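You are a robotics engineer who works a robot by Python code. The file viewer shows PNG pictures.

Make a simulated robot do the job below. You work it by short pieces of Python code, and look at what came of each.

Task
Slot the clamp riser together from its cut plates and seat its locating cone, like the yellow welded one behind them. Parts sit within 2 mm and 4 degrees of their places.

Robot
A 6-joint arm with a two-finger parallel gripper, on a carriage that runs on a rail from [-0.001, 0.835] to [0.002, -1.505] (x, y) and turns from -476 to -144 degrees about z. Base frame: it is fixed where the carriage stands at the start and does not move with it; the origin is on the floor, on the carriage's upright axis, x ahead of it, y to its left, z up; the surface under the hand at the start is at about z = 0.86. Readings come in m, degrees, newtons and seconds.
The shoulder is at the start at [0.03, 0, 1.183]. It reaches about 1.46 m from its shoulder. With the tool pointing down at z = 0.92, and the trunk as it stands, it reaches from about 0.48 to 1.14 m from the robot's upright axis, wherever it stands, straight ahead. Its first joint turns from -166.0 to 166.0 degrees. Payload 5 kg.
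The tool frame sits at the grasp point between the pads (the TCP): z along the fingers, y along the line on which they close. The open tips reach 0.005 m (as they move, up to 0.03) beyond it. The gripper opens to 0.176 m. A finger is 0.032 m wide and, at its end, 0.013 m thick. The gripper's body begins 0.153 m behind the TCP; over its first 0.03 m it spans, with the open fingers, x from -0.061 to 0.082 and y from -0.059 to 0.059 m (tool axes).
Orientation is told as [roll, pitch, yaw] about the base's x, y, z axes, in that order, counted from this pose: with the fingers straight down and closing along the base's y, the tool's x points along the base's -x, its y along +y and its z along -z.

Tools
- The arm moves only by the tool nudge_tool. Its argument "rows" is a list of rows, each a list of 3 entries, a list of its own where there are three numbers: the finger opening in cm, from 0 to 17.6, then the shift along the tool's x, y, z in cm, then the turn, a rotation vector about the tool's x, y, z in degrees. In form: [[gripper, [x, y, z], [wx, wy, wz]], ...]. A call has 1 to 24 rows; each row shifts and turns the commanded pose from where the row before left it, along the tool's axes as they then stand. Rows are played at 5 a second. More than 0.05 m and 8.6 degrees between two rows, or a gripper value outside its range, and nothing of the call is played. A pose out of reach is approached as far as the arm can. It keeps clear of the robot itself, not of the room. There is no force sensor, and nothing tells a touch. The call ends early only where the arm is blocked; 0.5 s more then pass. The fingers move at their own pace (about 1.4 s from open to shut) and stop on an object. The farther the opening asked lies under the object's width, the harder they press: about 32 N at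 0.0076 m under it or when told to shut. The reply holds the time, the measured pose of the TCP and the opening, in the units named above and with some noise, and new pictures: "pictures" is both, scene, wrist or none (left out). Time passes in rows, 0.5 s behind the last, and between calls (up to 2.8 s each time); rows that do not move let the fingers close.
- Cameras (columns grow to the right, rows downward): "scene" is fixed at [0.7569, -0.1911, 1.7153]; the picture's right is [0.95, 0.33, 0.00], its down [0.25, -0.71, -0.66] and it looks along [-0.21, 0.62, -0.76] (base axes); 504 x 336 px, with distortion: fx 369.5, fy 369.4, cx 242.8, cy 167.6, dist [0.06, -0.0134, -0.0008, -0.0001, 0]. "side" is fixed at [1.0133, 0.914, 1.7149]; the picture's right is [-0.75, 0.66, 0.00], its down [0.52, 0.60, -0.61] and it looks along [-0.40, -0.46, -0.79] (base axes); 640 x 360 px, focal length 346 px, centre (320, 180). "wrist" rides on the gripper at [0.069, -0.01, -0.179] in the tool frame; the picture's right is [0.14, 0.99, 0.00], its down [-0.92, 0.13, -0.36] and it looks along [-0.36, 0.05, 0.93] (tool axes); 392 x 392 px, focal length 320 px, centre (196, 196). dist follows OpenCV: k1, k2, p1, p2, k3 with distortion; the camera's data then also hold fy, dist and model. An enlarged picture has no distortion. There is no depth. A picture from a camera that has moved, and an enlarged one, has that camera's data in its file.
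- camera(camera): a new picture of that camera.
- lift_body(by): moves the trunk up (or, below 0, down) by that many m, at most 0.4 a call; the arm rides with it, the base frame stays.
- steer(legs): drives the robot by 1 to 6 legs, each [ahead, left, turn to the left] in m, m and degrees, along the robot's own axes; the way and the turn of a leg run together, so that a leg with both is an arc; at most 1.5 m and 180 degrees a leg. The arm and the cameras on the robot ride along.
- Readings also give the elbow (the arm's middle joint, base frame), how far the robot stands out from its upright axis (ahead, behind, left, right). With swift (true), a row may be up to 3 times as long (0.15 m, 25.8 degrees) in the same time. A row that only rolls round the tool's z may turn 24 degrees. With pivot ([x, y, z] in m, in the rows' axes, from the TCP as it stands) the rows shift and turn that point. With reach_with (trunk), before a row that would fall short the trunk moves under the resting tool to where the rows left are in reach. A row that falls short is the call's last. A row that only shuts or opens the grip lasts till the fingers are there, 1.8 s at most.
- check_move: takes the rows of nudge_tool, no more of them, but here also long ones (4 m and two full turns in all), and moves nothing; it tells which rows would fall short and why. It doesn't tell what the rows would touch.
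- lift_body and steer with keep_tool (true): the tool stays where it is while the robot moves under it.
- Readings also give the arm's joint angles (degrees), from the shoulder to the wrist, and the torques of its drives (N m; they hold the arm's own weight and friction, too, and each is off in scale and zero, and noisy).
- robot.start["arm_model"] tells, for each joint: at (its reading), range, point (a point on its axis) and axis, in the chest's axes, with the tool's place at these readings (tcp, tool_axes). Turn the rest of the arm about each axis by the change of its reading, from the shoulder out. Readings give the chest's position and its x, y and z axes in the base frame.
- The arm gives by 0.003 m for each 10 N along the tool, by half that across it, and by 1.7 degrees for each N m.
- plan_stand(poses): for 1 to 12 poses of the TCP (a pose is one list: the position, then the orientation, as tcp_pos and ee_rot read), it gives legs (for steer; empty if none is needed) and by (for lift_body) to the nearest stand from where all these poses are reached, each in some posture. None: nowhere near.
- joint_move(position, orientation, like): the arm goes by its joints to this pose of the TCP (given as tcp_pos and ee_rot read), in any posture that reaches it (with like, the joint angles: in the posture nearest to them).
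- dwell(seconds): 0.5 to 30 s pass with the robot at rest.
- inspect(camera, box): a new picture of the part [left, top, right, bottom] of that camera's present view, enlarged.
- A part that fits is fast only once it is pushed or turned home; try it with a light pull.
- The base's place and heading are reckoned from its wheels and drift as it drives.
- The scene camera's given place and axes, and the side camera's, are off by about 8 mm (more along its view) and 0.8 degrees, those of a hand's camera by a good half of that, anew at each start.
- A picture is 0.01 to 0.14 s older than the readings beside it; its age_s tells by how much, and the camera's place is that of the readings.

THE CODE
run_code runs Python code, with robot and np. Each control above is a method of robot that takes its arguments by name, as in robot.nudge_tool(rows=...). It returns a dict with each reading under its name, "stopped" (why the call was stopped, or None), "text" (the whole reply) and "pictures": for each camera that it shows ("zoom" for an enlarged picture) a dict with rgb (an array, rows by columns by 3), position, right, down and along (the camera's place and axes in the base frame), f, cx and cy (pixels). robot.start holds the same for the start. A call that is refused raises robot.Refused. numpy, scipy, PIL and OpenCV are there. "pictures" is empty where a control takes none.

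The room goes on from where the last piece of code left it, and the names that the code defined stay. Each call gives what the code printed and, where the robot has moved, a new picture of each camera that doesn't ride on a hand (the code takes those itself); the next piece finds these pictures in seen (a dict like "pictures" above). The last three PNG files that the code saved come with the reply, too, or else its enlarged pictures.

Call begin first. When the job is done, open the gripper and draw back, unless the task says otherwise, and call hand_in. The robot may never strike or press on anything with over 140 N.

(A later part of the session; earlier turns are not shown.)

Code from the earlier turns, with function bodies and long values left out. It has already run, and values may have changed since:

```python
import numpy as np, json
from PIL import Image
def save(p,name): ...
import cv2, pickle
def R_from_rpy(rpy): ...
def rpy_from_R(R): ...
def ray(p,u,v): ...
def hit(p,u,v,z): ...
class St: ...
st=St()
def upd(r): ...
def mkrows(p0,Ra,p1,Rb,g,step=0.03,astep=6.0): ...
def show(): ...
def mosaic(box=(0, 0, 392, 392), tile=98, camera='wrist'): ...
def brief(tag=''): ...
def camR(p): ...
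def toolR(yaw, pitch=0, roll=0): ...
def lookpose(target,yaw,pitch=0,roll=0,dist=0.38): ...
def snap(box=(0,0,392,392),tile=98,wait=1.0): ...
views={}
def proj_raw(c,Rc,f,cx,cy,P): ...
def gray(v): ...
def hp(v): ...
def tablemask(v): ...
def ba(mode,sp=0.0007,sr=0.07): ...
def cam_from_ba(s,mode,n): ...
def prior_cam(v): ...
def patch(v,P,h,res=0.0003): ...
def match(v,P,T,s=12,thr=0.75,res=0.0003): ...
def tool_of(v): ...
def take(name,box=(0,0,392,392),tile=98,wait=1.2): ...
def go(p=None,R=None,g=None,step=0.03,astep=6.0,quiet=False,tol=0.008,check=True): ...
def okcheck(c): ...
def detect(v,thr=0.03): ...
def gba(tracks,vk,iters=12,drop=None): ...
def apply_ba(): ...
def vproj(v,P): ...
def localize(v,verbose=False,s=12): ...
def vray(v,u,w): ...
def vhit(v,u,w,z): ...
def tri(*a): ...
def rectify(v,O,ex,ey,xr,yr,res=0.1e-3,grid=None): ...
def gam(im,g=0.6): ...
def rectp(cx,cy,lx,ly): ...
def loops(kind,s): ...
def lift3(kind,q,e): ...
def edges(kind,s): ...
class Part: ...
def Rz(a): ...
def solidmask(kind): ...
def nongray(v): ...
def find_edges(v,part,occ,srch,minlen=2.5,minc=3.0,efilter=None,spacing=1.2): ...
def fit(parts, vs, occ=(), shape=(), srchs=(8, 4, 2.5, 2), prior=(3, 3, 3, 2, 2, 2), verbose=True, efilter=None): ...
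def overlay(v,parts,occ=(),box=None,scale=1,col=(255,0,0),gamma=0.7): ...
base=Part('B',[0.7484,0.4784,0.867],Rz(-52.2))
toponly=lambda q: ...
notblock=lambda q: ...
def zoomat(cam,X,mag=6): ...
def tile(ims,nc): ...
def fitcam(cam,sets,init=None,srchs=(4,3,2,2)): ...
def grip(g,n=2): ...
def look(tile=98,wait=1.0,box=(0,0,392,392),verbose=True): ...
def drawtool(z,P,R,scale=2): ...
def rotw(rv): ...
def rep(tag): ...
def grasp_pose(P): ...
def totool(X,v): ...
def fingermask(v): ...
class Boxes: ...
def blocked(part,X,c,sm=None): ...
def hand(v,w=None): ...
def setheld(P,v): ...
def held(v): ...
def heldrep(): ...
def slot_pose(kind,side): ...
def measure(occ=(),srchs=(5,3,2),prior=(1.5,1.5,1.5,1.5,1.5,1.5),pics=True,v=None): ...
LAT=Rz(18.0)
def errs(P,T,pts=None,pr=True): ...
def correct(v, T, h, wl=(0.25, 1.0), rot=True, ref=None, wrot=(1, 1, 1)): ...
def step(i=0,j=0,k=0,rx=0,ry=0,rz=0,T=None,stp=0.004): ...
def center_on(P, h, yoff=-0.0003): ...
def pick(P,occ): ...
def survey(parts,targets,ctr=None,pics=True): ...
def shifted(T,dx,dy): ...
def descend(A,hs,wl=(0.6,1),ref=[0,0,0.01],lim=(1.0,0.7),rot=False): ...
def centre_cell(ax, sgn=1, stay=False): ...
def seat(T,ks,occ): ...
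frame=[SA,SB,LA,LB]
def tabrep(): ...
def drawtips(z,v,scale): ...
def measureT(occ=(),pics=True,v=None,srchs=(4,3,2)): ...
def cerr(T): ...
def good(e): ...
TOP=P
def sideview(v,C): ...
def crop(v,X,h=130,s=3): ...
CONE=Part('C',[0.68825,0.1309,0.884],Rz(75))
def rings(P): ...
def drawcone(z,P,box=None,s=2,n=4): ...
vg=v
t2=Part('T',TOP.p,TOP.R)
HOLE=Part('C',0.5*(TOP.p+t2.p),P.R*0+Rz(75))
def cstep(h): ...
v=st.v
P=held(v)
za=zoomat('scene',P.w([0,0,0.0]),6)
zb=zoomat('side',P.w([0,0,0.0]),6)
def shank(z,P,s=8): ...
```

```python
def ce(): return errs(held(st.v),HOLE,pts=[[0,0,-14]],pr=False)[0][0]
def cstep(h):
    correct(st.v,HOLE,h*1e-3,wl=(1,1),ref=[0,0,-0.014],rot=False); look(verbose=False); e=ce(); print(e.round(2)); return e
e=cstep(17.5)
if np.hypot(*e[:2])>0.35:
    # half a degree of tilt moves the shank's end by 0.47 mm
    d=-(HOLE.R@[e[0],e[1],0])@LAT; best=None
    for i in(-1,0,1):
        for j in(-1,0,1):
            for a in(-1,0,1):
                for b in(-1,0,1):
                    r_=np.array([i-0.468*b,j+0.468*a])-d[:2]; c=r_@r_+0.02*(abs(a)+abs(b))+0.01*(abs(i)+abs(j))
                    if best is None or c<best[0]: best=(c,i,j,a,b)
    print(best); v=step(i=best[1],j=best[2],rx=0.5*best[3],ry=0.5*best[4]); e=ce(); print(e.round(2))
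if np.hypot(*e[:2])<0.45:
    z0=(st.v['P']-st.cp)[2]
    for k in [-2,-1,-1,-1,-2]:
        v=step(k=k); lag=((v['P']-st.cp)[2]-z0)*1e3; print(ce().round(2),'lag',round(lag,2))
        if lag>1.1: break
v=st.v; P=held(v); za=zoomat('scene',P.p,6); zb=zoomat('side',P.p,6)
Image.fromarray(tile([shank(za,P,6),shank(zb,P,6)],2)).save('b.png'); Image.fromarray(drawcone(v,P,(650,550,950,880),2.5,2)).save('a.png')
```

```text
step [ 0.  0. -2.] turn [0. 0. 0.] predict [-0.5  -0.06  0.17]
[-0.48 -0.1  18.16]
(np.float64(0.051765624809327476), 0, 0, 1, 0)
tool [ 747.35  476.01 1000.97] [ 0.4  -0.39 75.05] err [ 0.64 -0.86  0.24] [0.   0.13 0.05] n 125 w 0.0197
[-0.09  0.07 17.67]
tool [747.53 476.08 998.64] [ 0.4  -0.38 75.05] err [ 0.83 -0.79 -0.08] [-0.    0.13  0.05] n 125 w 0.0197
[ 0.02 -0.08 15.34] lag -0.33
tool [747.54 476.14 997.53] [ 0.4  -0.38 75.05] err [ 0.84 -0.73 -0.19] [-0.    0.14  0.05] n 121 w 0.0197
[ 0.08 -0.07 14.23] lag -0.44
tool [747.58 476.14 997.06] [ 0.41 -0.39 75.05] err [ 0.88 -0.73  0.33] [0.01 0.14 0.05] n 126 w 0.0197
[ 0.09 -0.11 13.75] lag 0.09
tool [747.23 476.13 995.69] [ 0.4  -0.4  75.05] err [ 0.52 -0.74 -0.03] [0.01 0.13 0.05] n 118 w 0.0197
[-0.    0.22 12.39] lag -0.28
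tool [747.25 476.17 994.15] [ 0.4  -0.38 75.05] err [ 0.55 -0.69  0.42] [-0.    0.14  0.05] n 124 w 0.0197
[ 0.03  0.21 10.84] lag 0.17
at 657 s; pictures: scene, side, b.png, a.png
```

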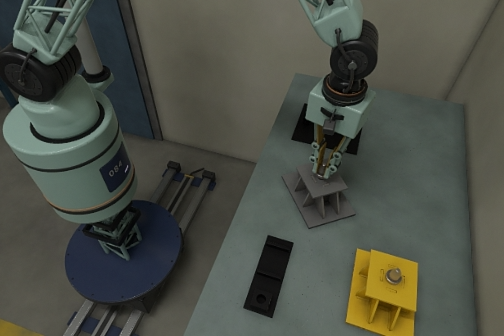

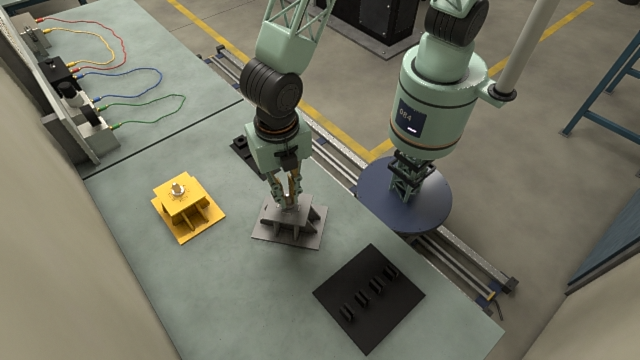

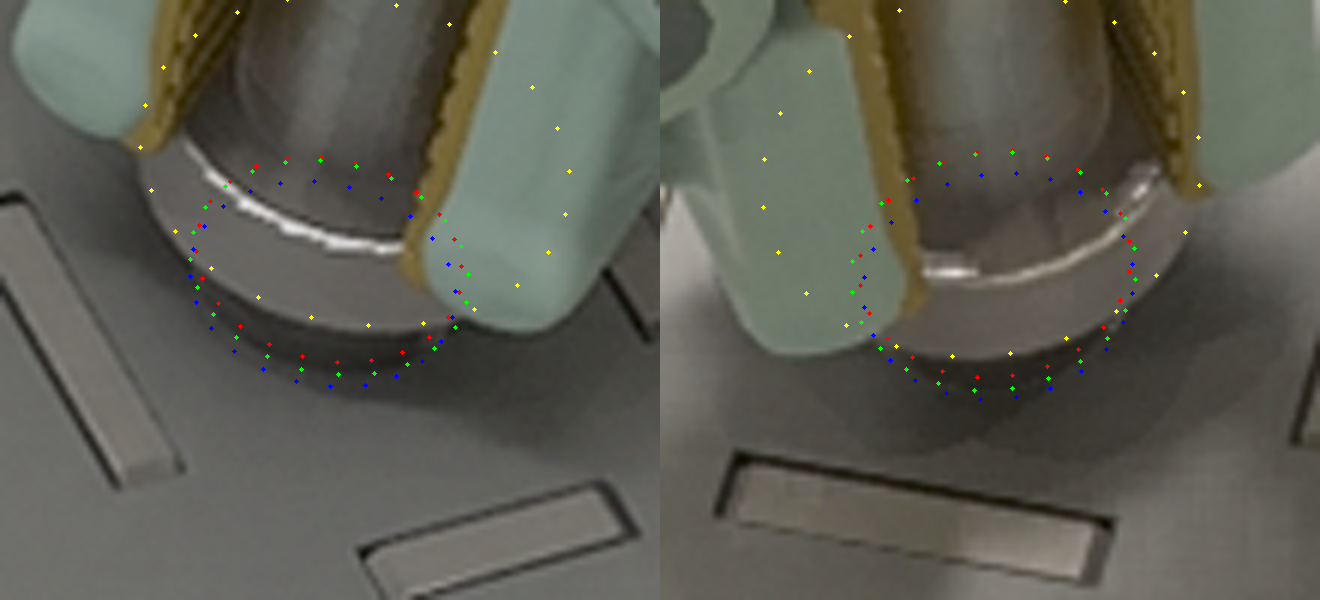

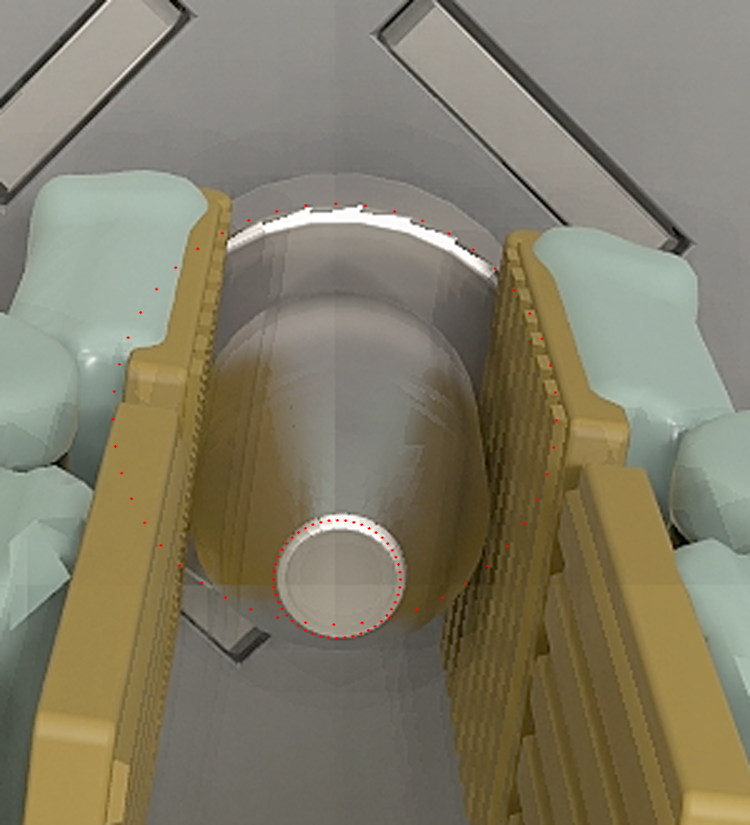

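```python
for k in [-3,-3,-3,-2,-1,-1,-1,-1]:
    v=step(k=k); lag=((v['P']-st.cp)[2]-z0)*1e3; print(ce().round(2),'lag',round(lag,2))
    if lag>1.1: break
v=st.v; P=held(v); za=zoomat('scene',P.p,6); zb=zoomat('side',P.p,6)
Image.fromarray(tile([shank(za,P,6),shank(zb,P,6)],2)).save('b.png'); Image.fromarray(drawcone(v,P,(650,550,950,880),2.5,2)).save('a.png')
```

```text
tool [747.26 476.23 991.01] [ 0.4  -0.38 75.05] err [ 0.55 -0.64  0.28] [-0.    0.14  0.05] n 120 w 0.0197
[0.09 0.22 7.71] lag 0.04
tool [747.25 476.26 987.93] [ 0.4  -0.39 75.05] err [ 0.55 -0.61  0.21] [0.   0.13 0.05] n 116 w 0.0197
[0.12 0.24 4.63] lag -0.04
tool [747.28 476.29 985.43] [ 0.41 -0.39 75.05] err [ 0.58 -0.58  0.7 ] [0.01 0.14 0.05] n 115 w 0.0197
[0.16 0.22 2.13] lag 0.46
tool [747.31 476.31 982.91] [ 0.4  -0.39 75.05] err [ 0.61 -0.55  0.18] [0.01 0.13 0.05] n 117 w 0.0197
[ 0.19  0.2  -0.4 ] lag -0.06
tool [747.34 476.32 982.76] [ 0.37 -0.37 75.05] err [ 0.63 -0.55  1.04] [-0.02  0.1   0.05] n 113 w 0.0197
[ 0.18  0.14 -0.54] lag 0.79
tool [747.33 476.36 982.74] [ 0.31 -0.34 75.05] err [ 0.63 -0.51  2.02] [-0.07  0.06  0.05] n 111 w 0.0197
[ 0.19  0.1  -0.56] lag 1.77
at 666 s; pictures: scene, side, b.png, a.png
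```

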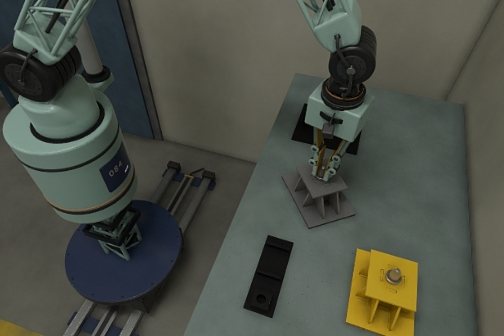

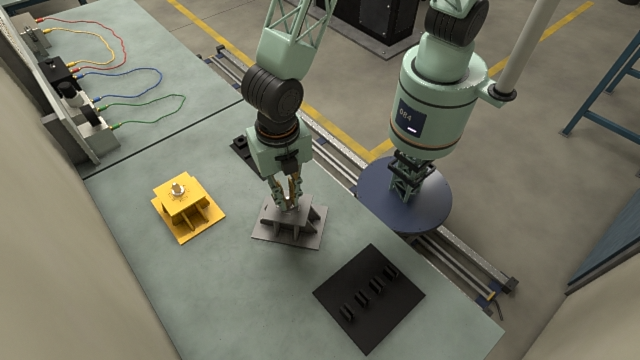

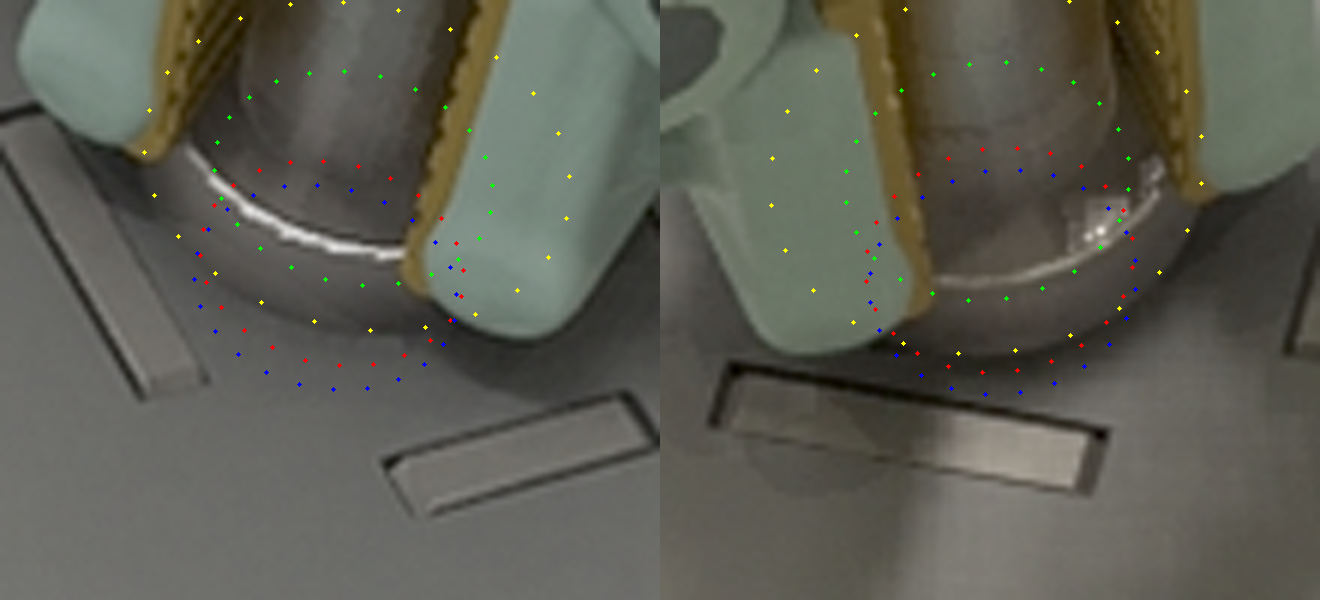

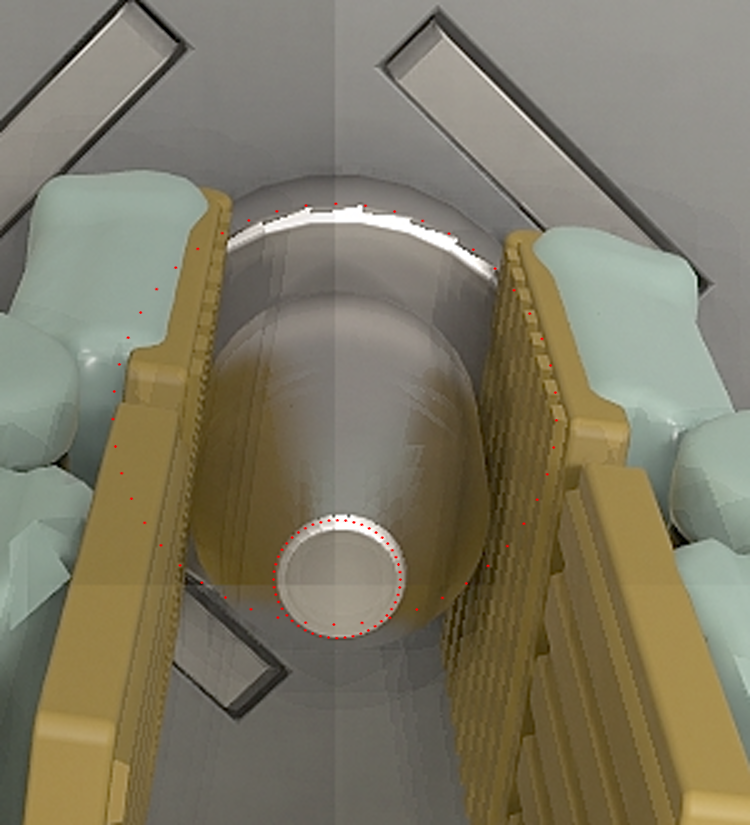

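```python
go(st.cp+[0,0,0.001],quiet=True)
grip(2.0); grip(2.6); grip(4.0)
go(st.cp+[0,0,0.05],step=0.008); go(st.cp+[0,0,0.04],step=0.02); grip(17.6)
ff=[]
for yaw,pit in [(75,-18),(-10,-16),(-70,-15)]:
    p,R=lookpose(base.p+[0,0,0.06],yaw,pit,0,0.40); p[2]=max(p[2],1.07); go(p,R); ff.append(look())
def tipxy(v,X):
    # centre of the cone's flat tip: best ring on the edge map
    res=0.05e-3; im=rectify(v,X,[1,0,0],[0,1,0],(-0.009,0.009),(-0.009,0.009),res); g_=cv2.GaussianBlur(cv2.cvtColor(im,cv2.COLOR_RGB2GRAY).astype(np.float32),(0,0),3)
    gm=np.hypot(cv2.Sobel(g_,cv2.CV_32F,1,0),cv2.Sobel(g_,cv2.CV_32F,0,1)); gm=np.sqrt(gm); k=np.zeros((181,181),np.float32); cv2.circle(k,(90,90),78,1,5)
    c=cv2.filter2D(gm,-1,k); j,i=np.unravel_index(c[90:-90,90:-90].argmax(),(c.shape[0]-180,c.shape[1]-180))
    return vproj(v,np.array(X)+[-0.009+(i+90)*res,0.009-(j+90)*res,0])[0]
X=TOP.p+[0,0,0.0404]
for n,v in enumerate(ff): views['f%d'%n]=v
tip=tri(*[('f%d'%n,*tipxy(v,X)) for n,v in enumerate(ff)])
CB=Boxes(TOP.p,np.eye(3),[((-17,-17,0.2),(17,17,10)),((-11,-11,0.2),(11,11,42))])
fit([TOP],ff,occ=[CB],srchs=(3,2),efilter=toponly)
fit(frame,ff,occ=[base,TOP,CB],srchs=(3,2),efilter=lambda q:q[:,2]<70.5)
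b2=Part('B',base.p,base.R); fit([b2],ff,occ=frame+[TOP],srchs=(3,2),efilter=toponly,prior=(2,2,0.3,0.05,0.05,1))
base=b2
for p_,t_ in zip(frame+[TOP],[slot_pose('S',-1),slot_pose('S',1),slot_pose('L',1),slot_pose('L',-1),Part('T',base.w([0,0,0.076]),base.R@Rz(180))]): errs(p_,t_)
print('cone tip in base axes, mm',((tip-base.p)@base.R*1e3).round(2))
Image.fromarray(tile([gam(v['rgb'][300:1200,330:1230],0.75) for v in ff[:2]],2)).save('a.png')
```

```text
grip 2.0 -> 0.0206
grip 2.6 -> 0.0258
grip 4.0 -> 0.0401
t 673.0 tcp [0.7458, 0.4766, 1.0319] rot [0.0, -0.4, 75.0] w 0.0401 err mm [-0.9 -0.3  0.2] aerr [-0.09 -0.26 -0.  ] q [-6.3, 33.0, 0.0, 108.3, 0.5, 38.5, -69.5] tq [-0.67, -62.5, 4.94, -11.78, 0.11, 0.84, 0.62]
t 673.8 tcp [0.7463, 0.4766, 1.0717] rot [-0.1, -0.4, 75.0] w 0.0401 err mm [-0.4 -0.3 -0. ] aerr [-0.12 -0.35 -0.  ] q [-6.3, 30.6, 0.0, 106.9, 0.5, 42.3, -69.4] tq [-1.32, -61.46, 5.84, -11.76, 0.26, 0.38, 0.67]
grip 17.6 -> 0.176
t 677.6 tcp [0.7241, 0.3467, 1.0884] rot [0.0, -18.4, 75.1] w 0.176 err mm [ 0.3 -1.1 -0.7] aerr [ 0.39 -0.1   0.1 ] q [12.7, 28.3, 0.0, 111.7, 27.9, 42.9, -109.2] tq [-0.3, -58.03, 4.1, -12.34, 1.17, 0.64, 0.61]
tool [ 723.82  347.54 1088.19] [ 6.000e-02 -1.810e+01  7.515e+01] err [ 0.06 -0.28 -0.88] [0.12 0.03 0.17] n 306 w 0.176
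t 682.0 tcp [0.622, 0.4884, 1.0945] rot [0.0, -16.2, -10.1] w 0.176 err mm [-0.  -1.2  0.9] aerr [-0.03 -0.2  -0.1 ] q [-12.2, 16.9, 0.0, 132.0, -21.0, 17.1, 41.3] tq [-1.04, -39.19, 4.89, -10.25, -0.63, -0.22, 1.11]
tool [ 622.47  489.44 1092.89] [  0.16 -16.03  -9.9 ] err [ 0.45 -0.2  -0.68] [ 0.15 -0.06  0.14] n 254 w 0.176
t 685.6 tcp [0.6969, 0.5895, 1.0951] rot [-0.4, -15.5, -70.1] w 0.176 err mm [ 0.7 -0.6 -0.6] aerr [-0.6   0.19 -0.21] q [-23.5, 28.3, 0.0, 109.7, -21.8, 45.4, 109.2] tq [0.39, -56.8, 4.33, -12.6, -0.27, 0.79, 0.46]
tool [ 697.12  590.05 1095.58] [-1.000e-02 -1.533e+01 -6.989e+01] err [ 0.88 -0.05 -0.16] [-0.31 -0.1   0.11] n 169 w 0.176
fit n 1302 med 0.17
   T p [747.59 477.74 943.68] rpy [-1.6000e-01 -3.0000e-02  1.2765e+02] d [ 0.49 -0.29 -0.05 -0.02  0.06  0.05] sd [0.02 0.02 0.02 0.03 0.03 0.02]
fit n 1539 med 0.16
   S p [730.62 499.81 867.87] rpy [-3.000e-02  2.000e-02  3.796e+01] d [-0.4  -0.    0.32 -0.06  0.08  0.04] sd [0.04 0.09 0.14 0.08 0.09 0.08]
   S p [765.01 455.33 867.88] rpy [-1.000e-01  2.000e-02  3.793e+01] d [-0.45  0.15  0.46 -0.06 -0.    0.06] sd [0.05 0.12 0.15 0.08 0.1  0.11]
   L p [765.34 491.08 867.86] rpy [-5.0000e-02  2.0000e-02  1.2777e+02] d [-0.07  0.18  0.26  0.04  0.04 -0.03] sd [0.07 0.06 0.13 0.05 0.11 0.04]
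   L p [730.67 464.32 867.93] rpy [-2.6000e-01  1.0000e-02  1.2782e+02] d [ 0.28  0.05  0.23 -0.24 -0.07  0.  ] sd [0.05 0.05 0.11 0.05 0.11 0.03]
fit n 1264 med 0.11
   B p [748.07 477.72 867.59] rpy [ 1.000e-02  1.000e-02 -5.228e+01] d [ 0.12 -0.   -0.11  0.01  0.01 -0.01] sd [0.02 0.01 0.04 0.03 0.03 0.01]
   err [[-0.3, -0.07, 0.31], [-0.3, 0.37, 0.26], [-0.26, 0.2, 0.28]] ang [-0.03  0.03  0.24]
   err [[-0.3, -0.28, 0.32], [-0.3, 0.11, 0.27], [-0.26, 0.06, 0.3]] ang [-0.11  0.03  0.22]
   err [[0.0, 0.1, 0.3], [0.0, 0.22, 0.23], [0.05, 0.22, 0.27]] ang [-0.04  0.03  0.05]
   err [[0.05, -0.2, 0.36], [0.05, 0.07, 0.32], [0.06, 0.28, 0.34]] ang [-0.26  0.01  0.11]
   err [[0.33, 0.38, 0.09], [0.33, 0.32, 0.11], [0.3, 0.35, 0.15], [0.35, 0.35, 0.04]] ang [-0.15 -0.02 -0.06]
cone tip in base axes, mm [ -0.21  -0.91 116.08]
at 687 s; pictures: scene, side, a.png
```

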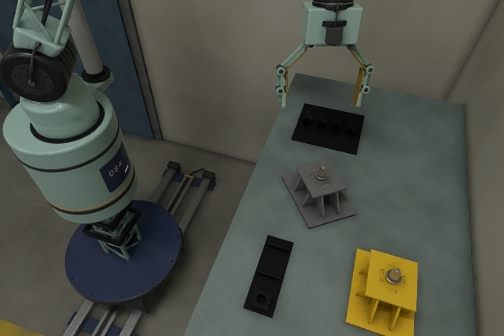

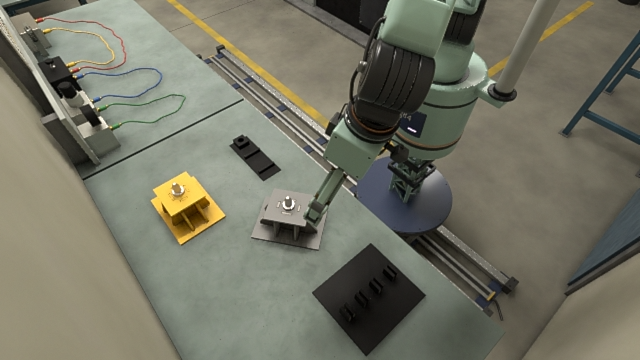

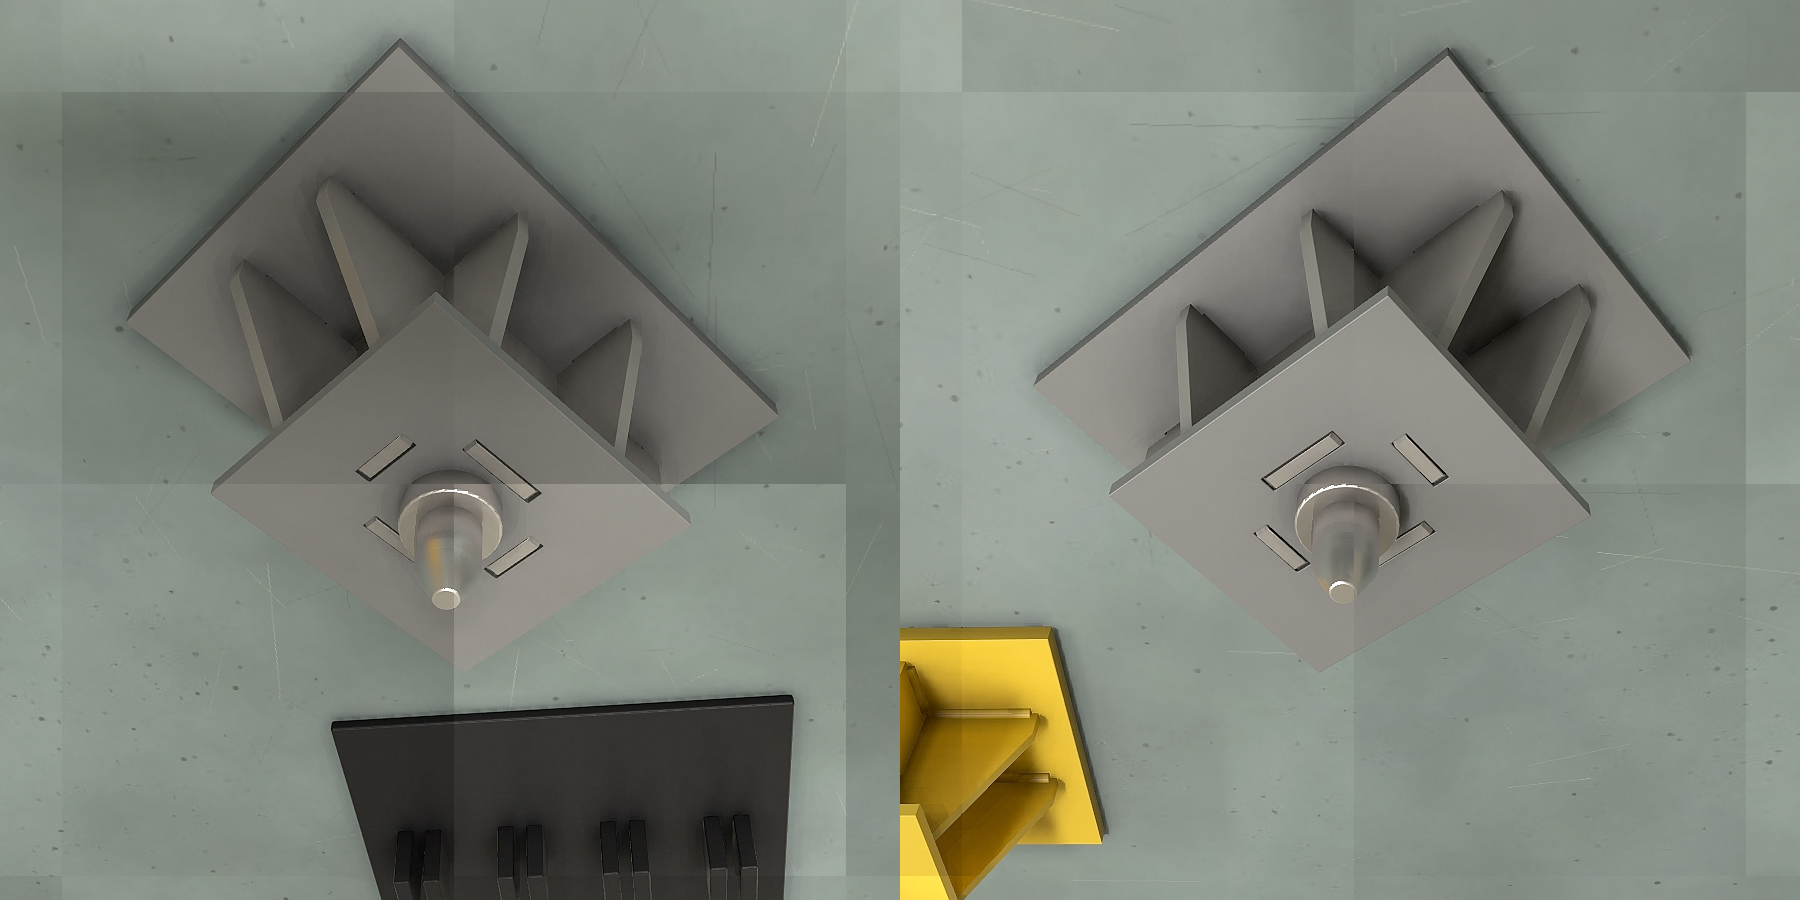

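```python
go([0.66,0.52,1.16],toolR(-30)); go([0.60,0.42,1.20],toolR(0)); upd(robot.dwell(seconds=2))
Y=vhit(views['y0'],792,1068,0.9837); print('yellow tip guess',Y)
for nm,X in [('yellow',Y),('built',tip)]:
    views['za']=zoomat('scene',X-[0,0,0.04],4.5); views['zb']=zoomat('side',X-[0,0,0.04],4.5)
    o=[(k,*tipxy(views[k],X)) for k in (['za','zb','y0'] if nm=='yellow' else ['za','zb','f0'])]
    print(nm,'tip',(tri(*o)*1e3).round(1))
    Image.fromarray(tile([gam(views['za']['rgb'],.75),gam(views['zb']['rgb'],.85)],2)).save('a.png' if nm=='yellow' else 'b.png')
show()
```

```text
t 688.6 tcp [0.6602, 0.5189, 1.161] rot [0.5, -0.1, -29.8] w 0.176 err mm [ 0.2 -1.1  1. ] aerr [ 0.38 -0.34  0.2 ] q [-10.9, 20.0, 0.0, 112.8, 0.5, 46.8, 40.1] tq [-0.78, -48.02, 4.57, -11.79, 0.05, 0.24, 0.88]
t 690.0 tcp [0.6, 0.4186, 1.2004] rot [0.3, -0.5, 0.2] w 0.176 err mm [ 0.  -1.4  0.4] aerr [ 0.3 -0.5  0.2] q [-2.0, 12.5, 0.0, 118.8, 0.5, 48.3, 1.1] tq [0.12, -39.92, 5.32, -13.04, 0.62, 0.38, 0.49]
yellow tip guess [0.94834717 0.24627887 0.9837    ]
yellow tip [948.3 246.7 984.8]
built tip [747.5 477.4 984.1]
t 692.0 tcp [0.6, 0.4189, 1.2003] rot [-0.1, 0.0, 0.0] w 0.176 err mm [ 0.  -1.1  0.3] aerr [-0.1  0.   0. ] q [-2.3, 12.6, 0.0, 118.5, -0.1, 48.7, 2.1] tq [-0.67, -39.7, 4.34, -14.52, -0.1, 0.51, 0.74]
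at 692 s; pictures: scene, side, a.png, b.png
```

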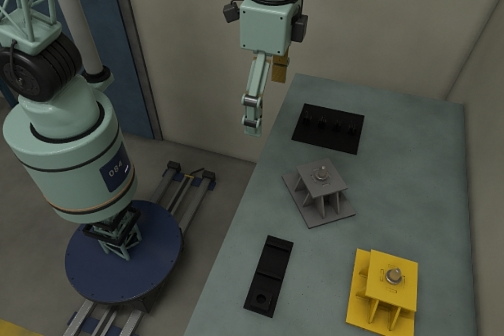

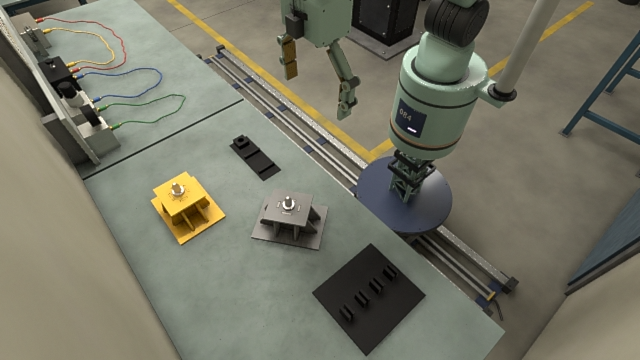

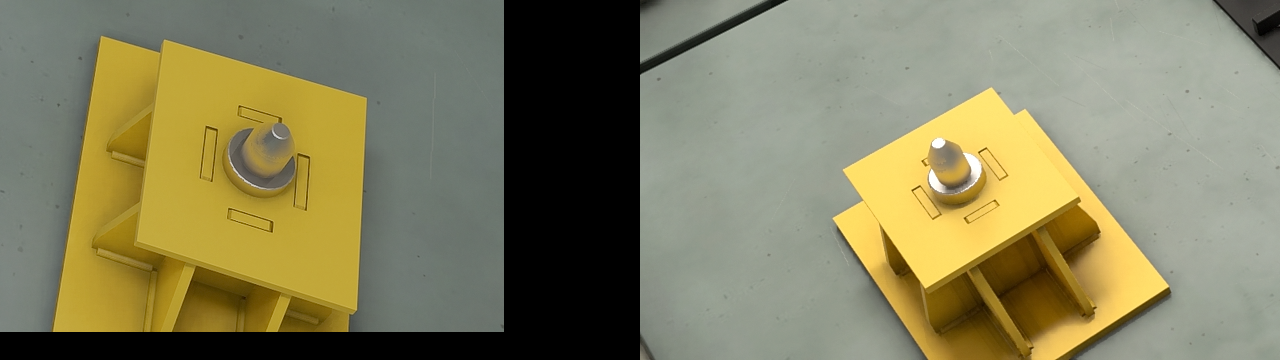

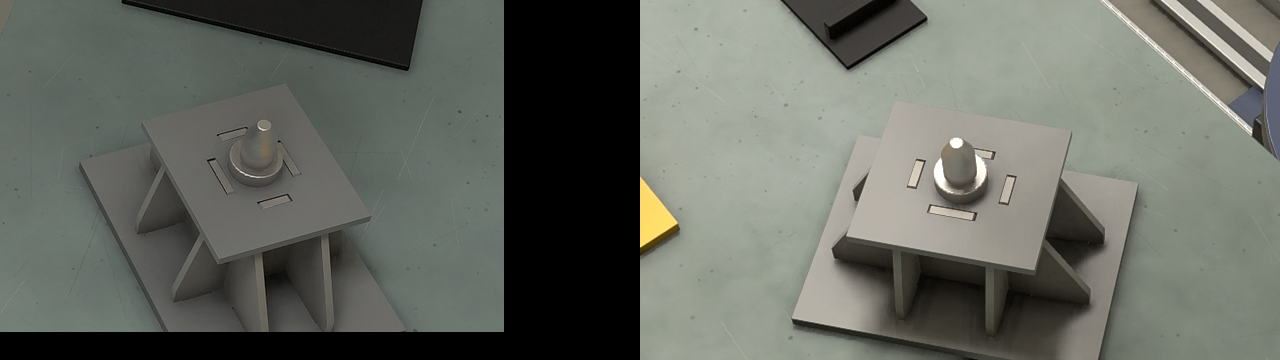

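Request:
hand_in()

```text
Handed in.
```

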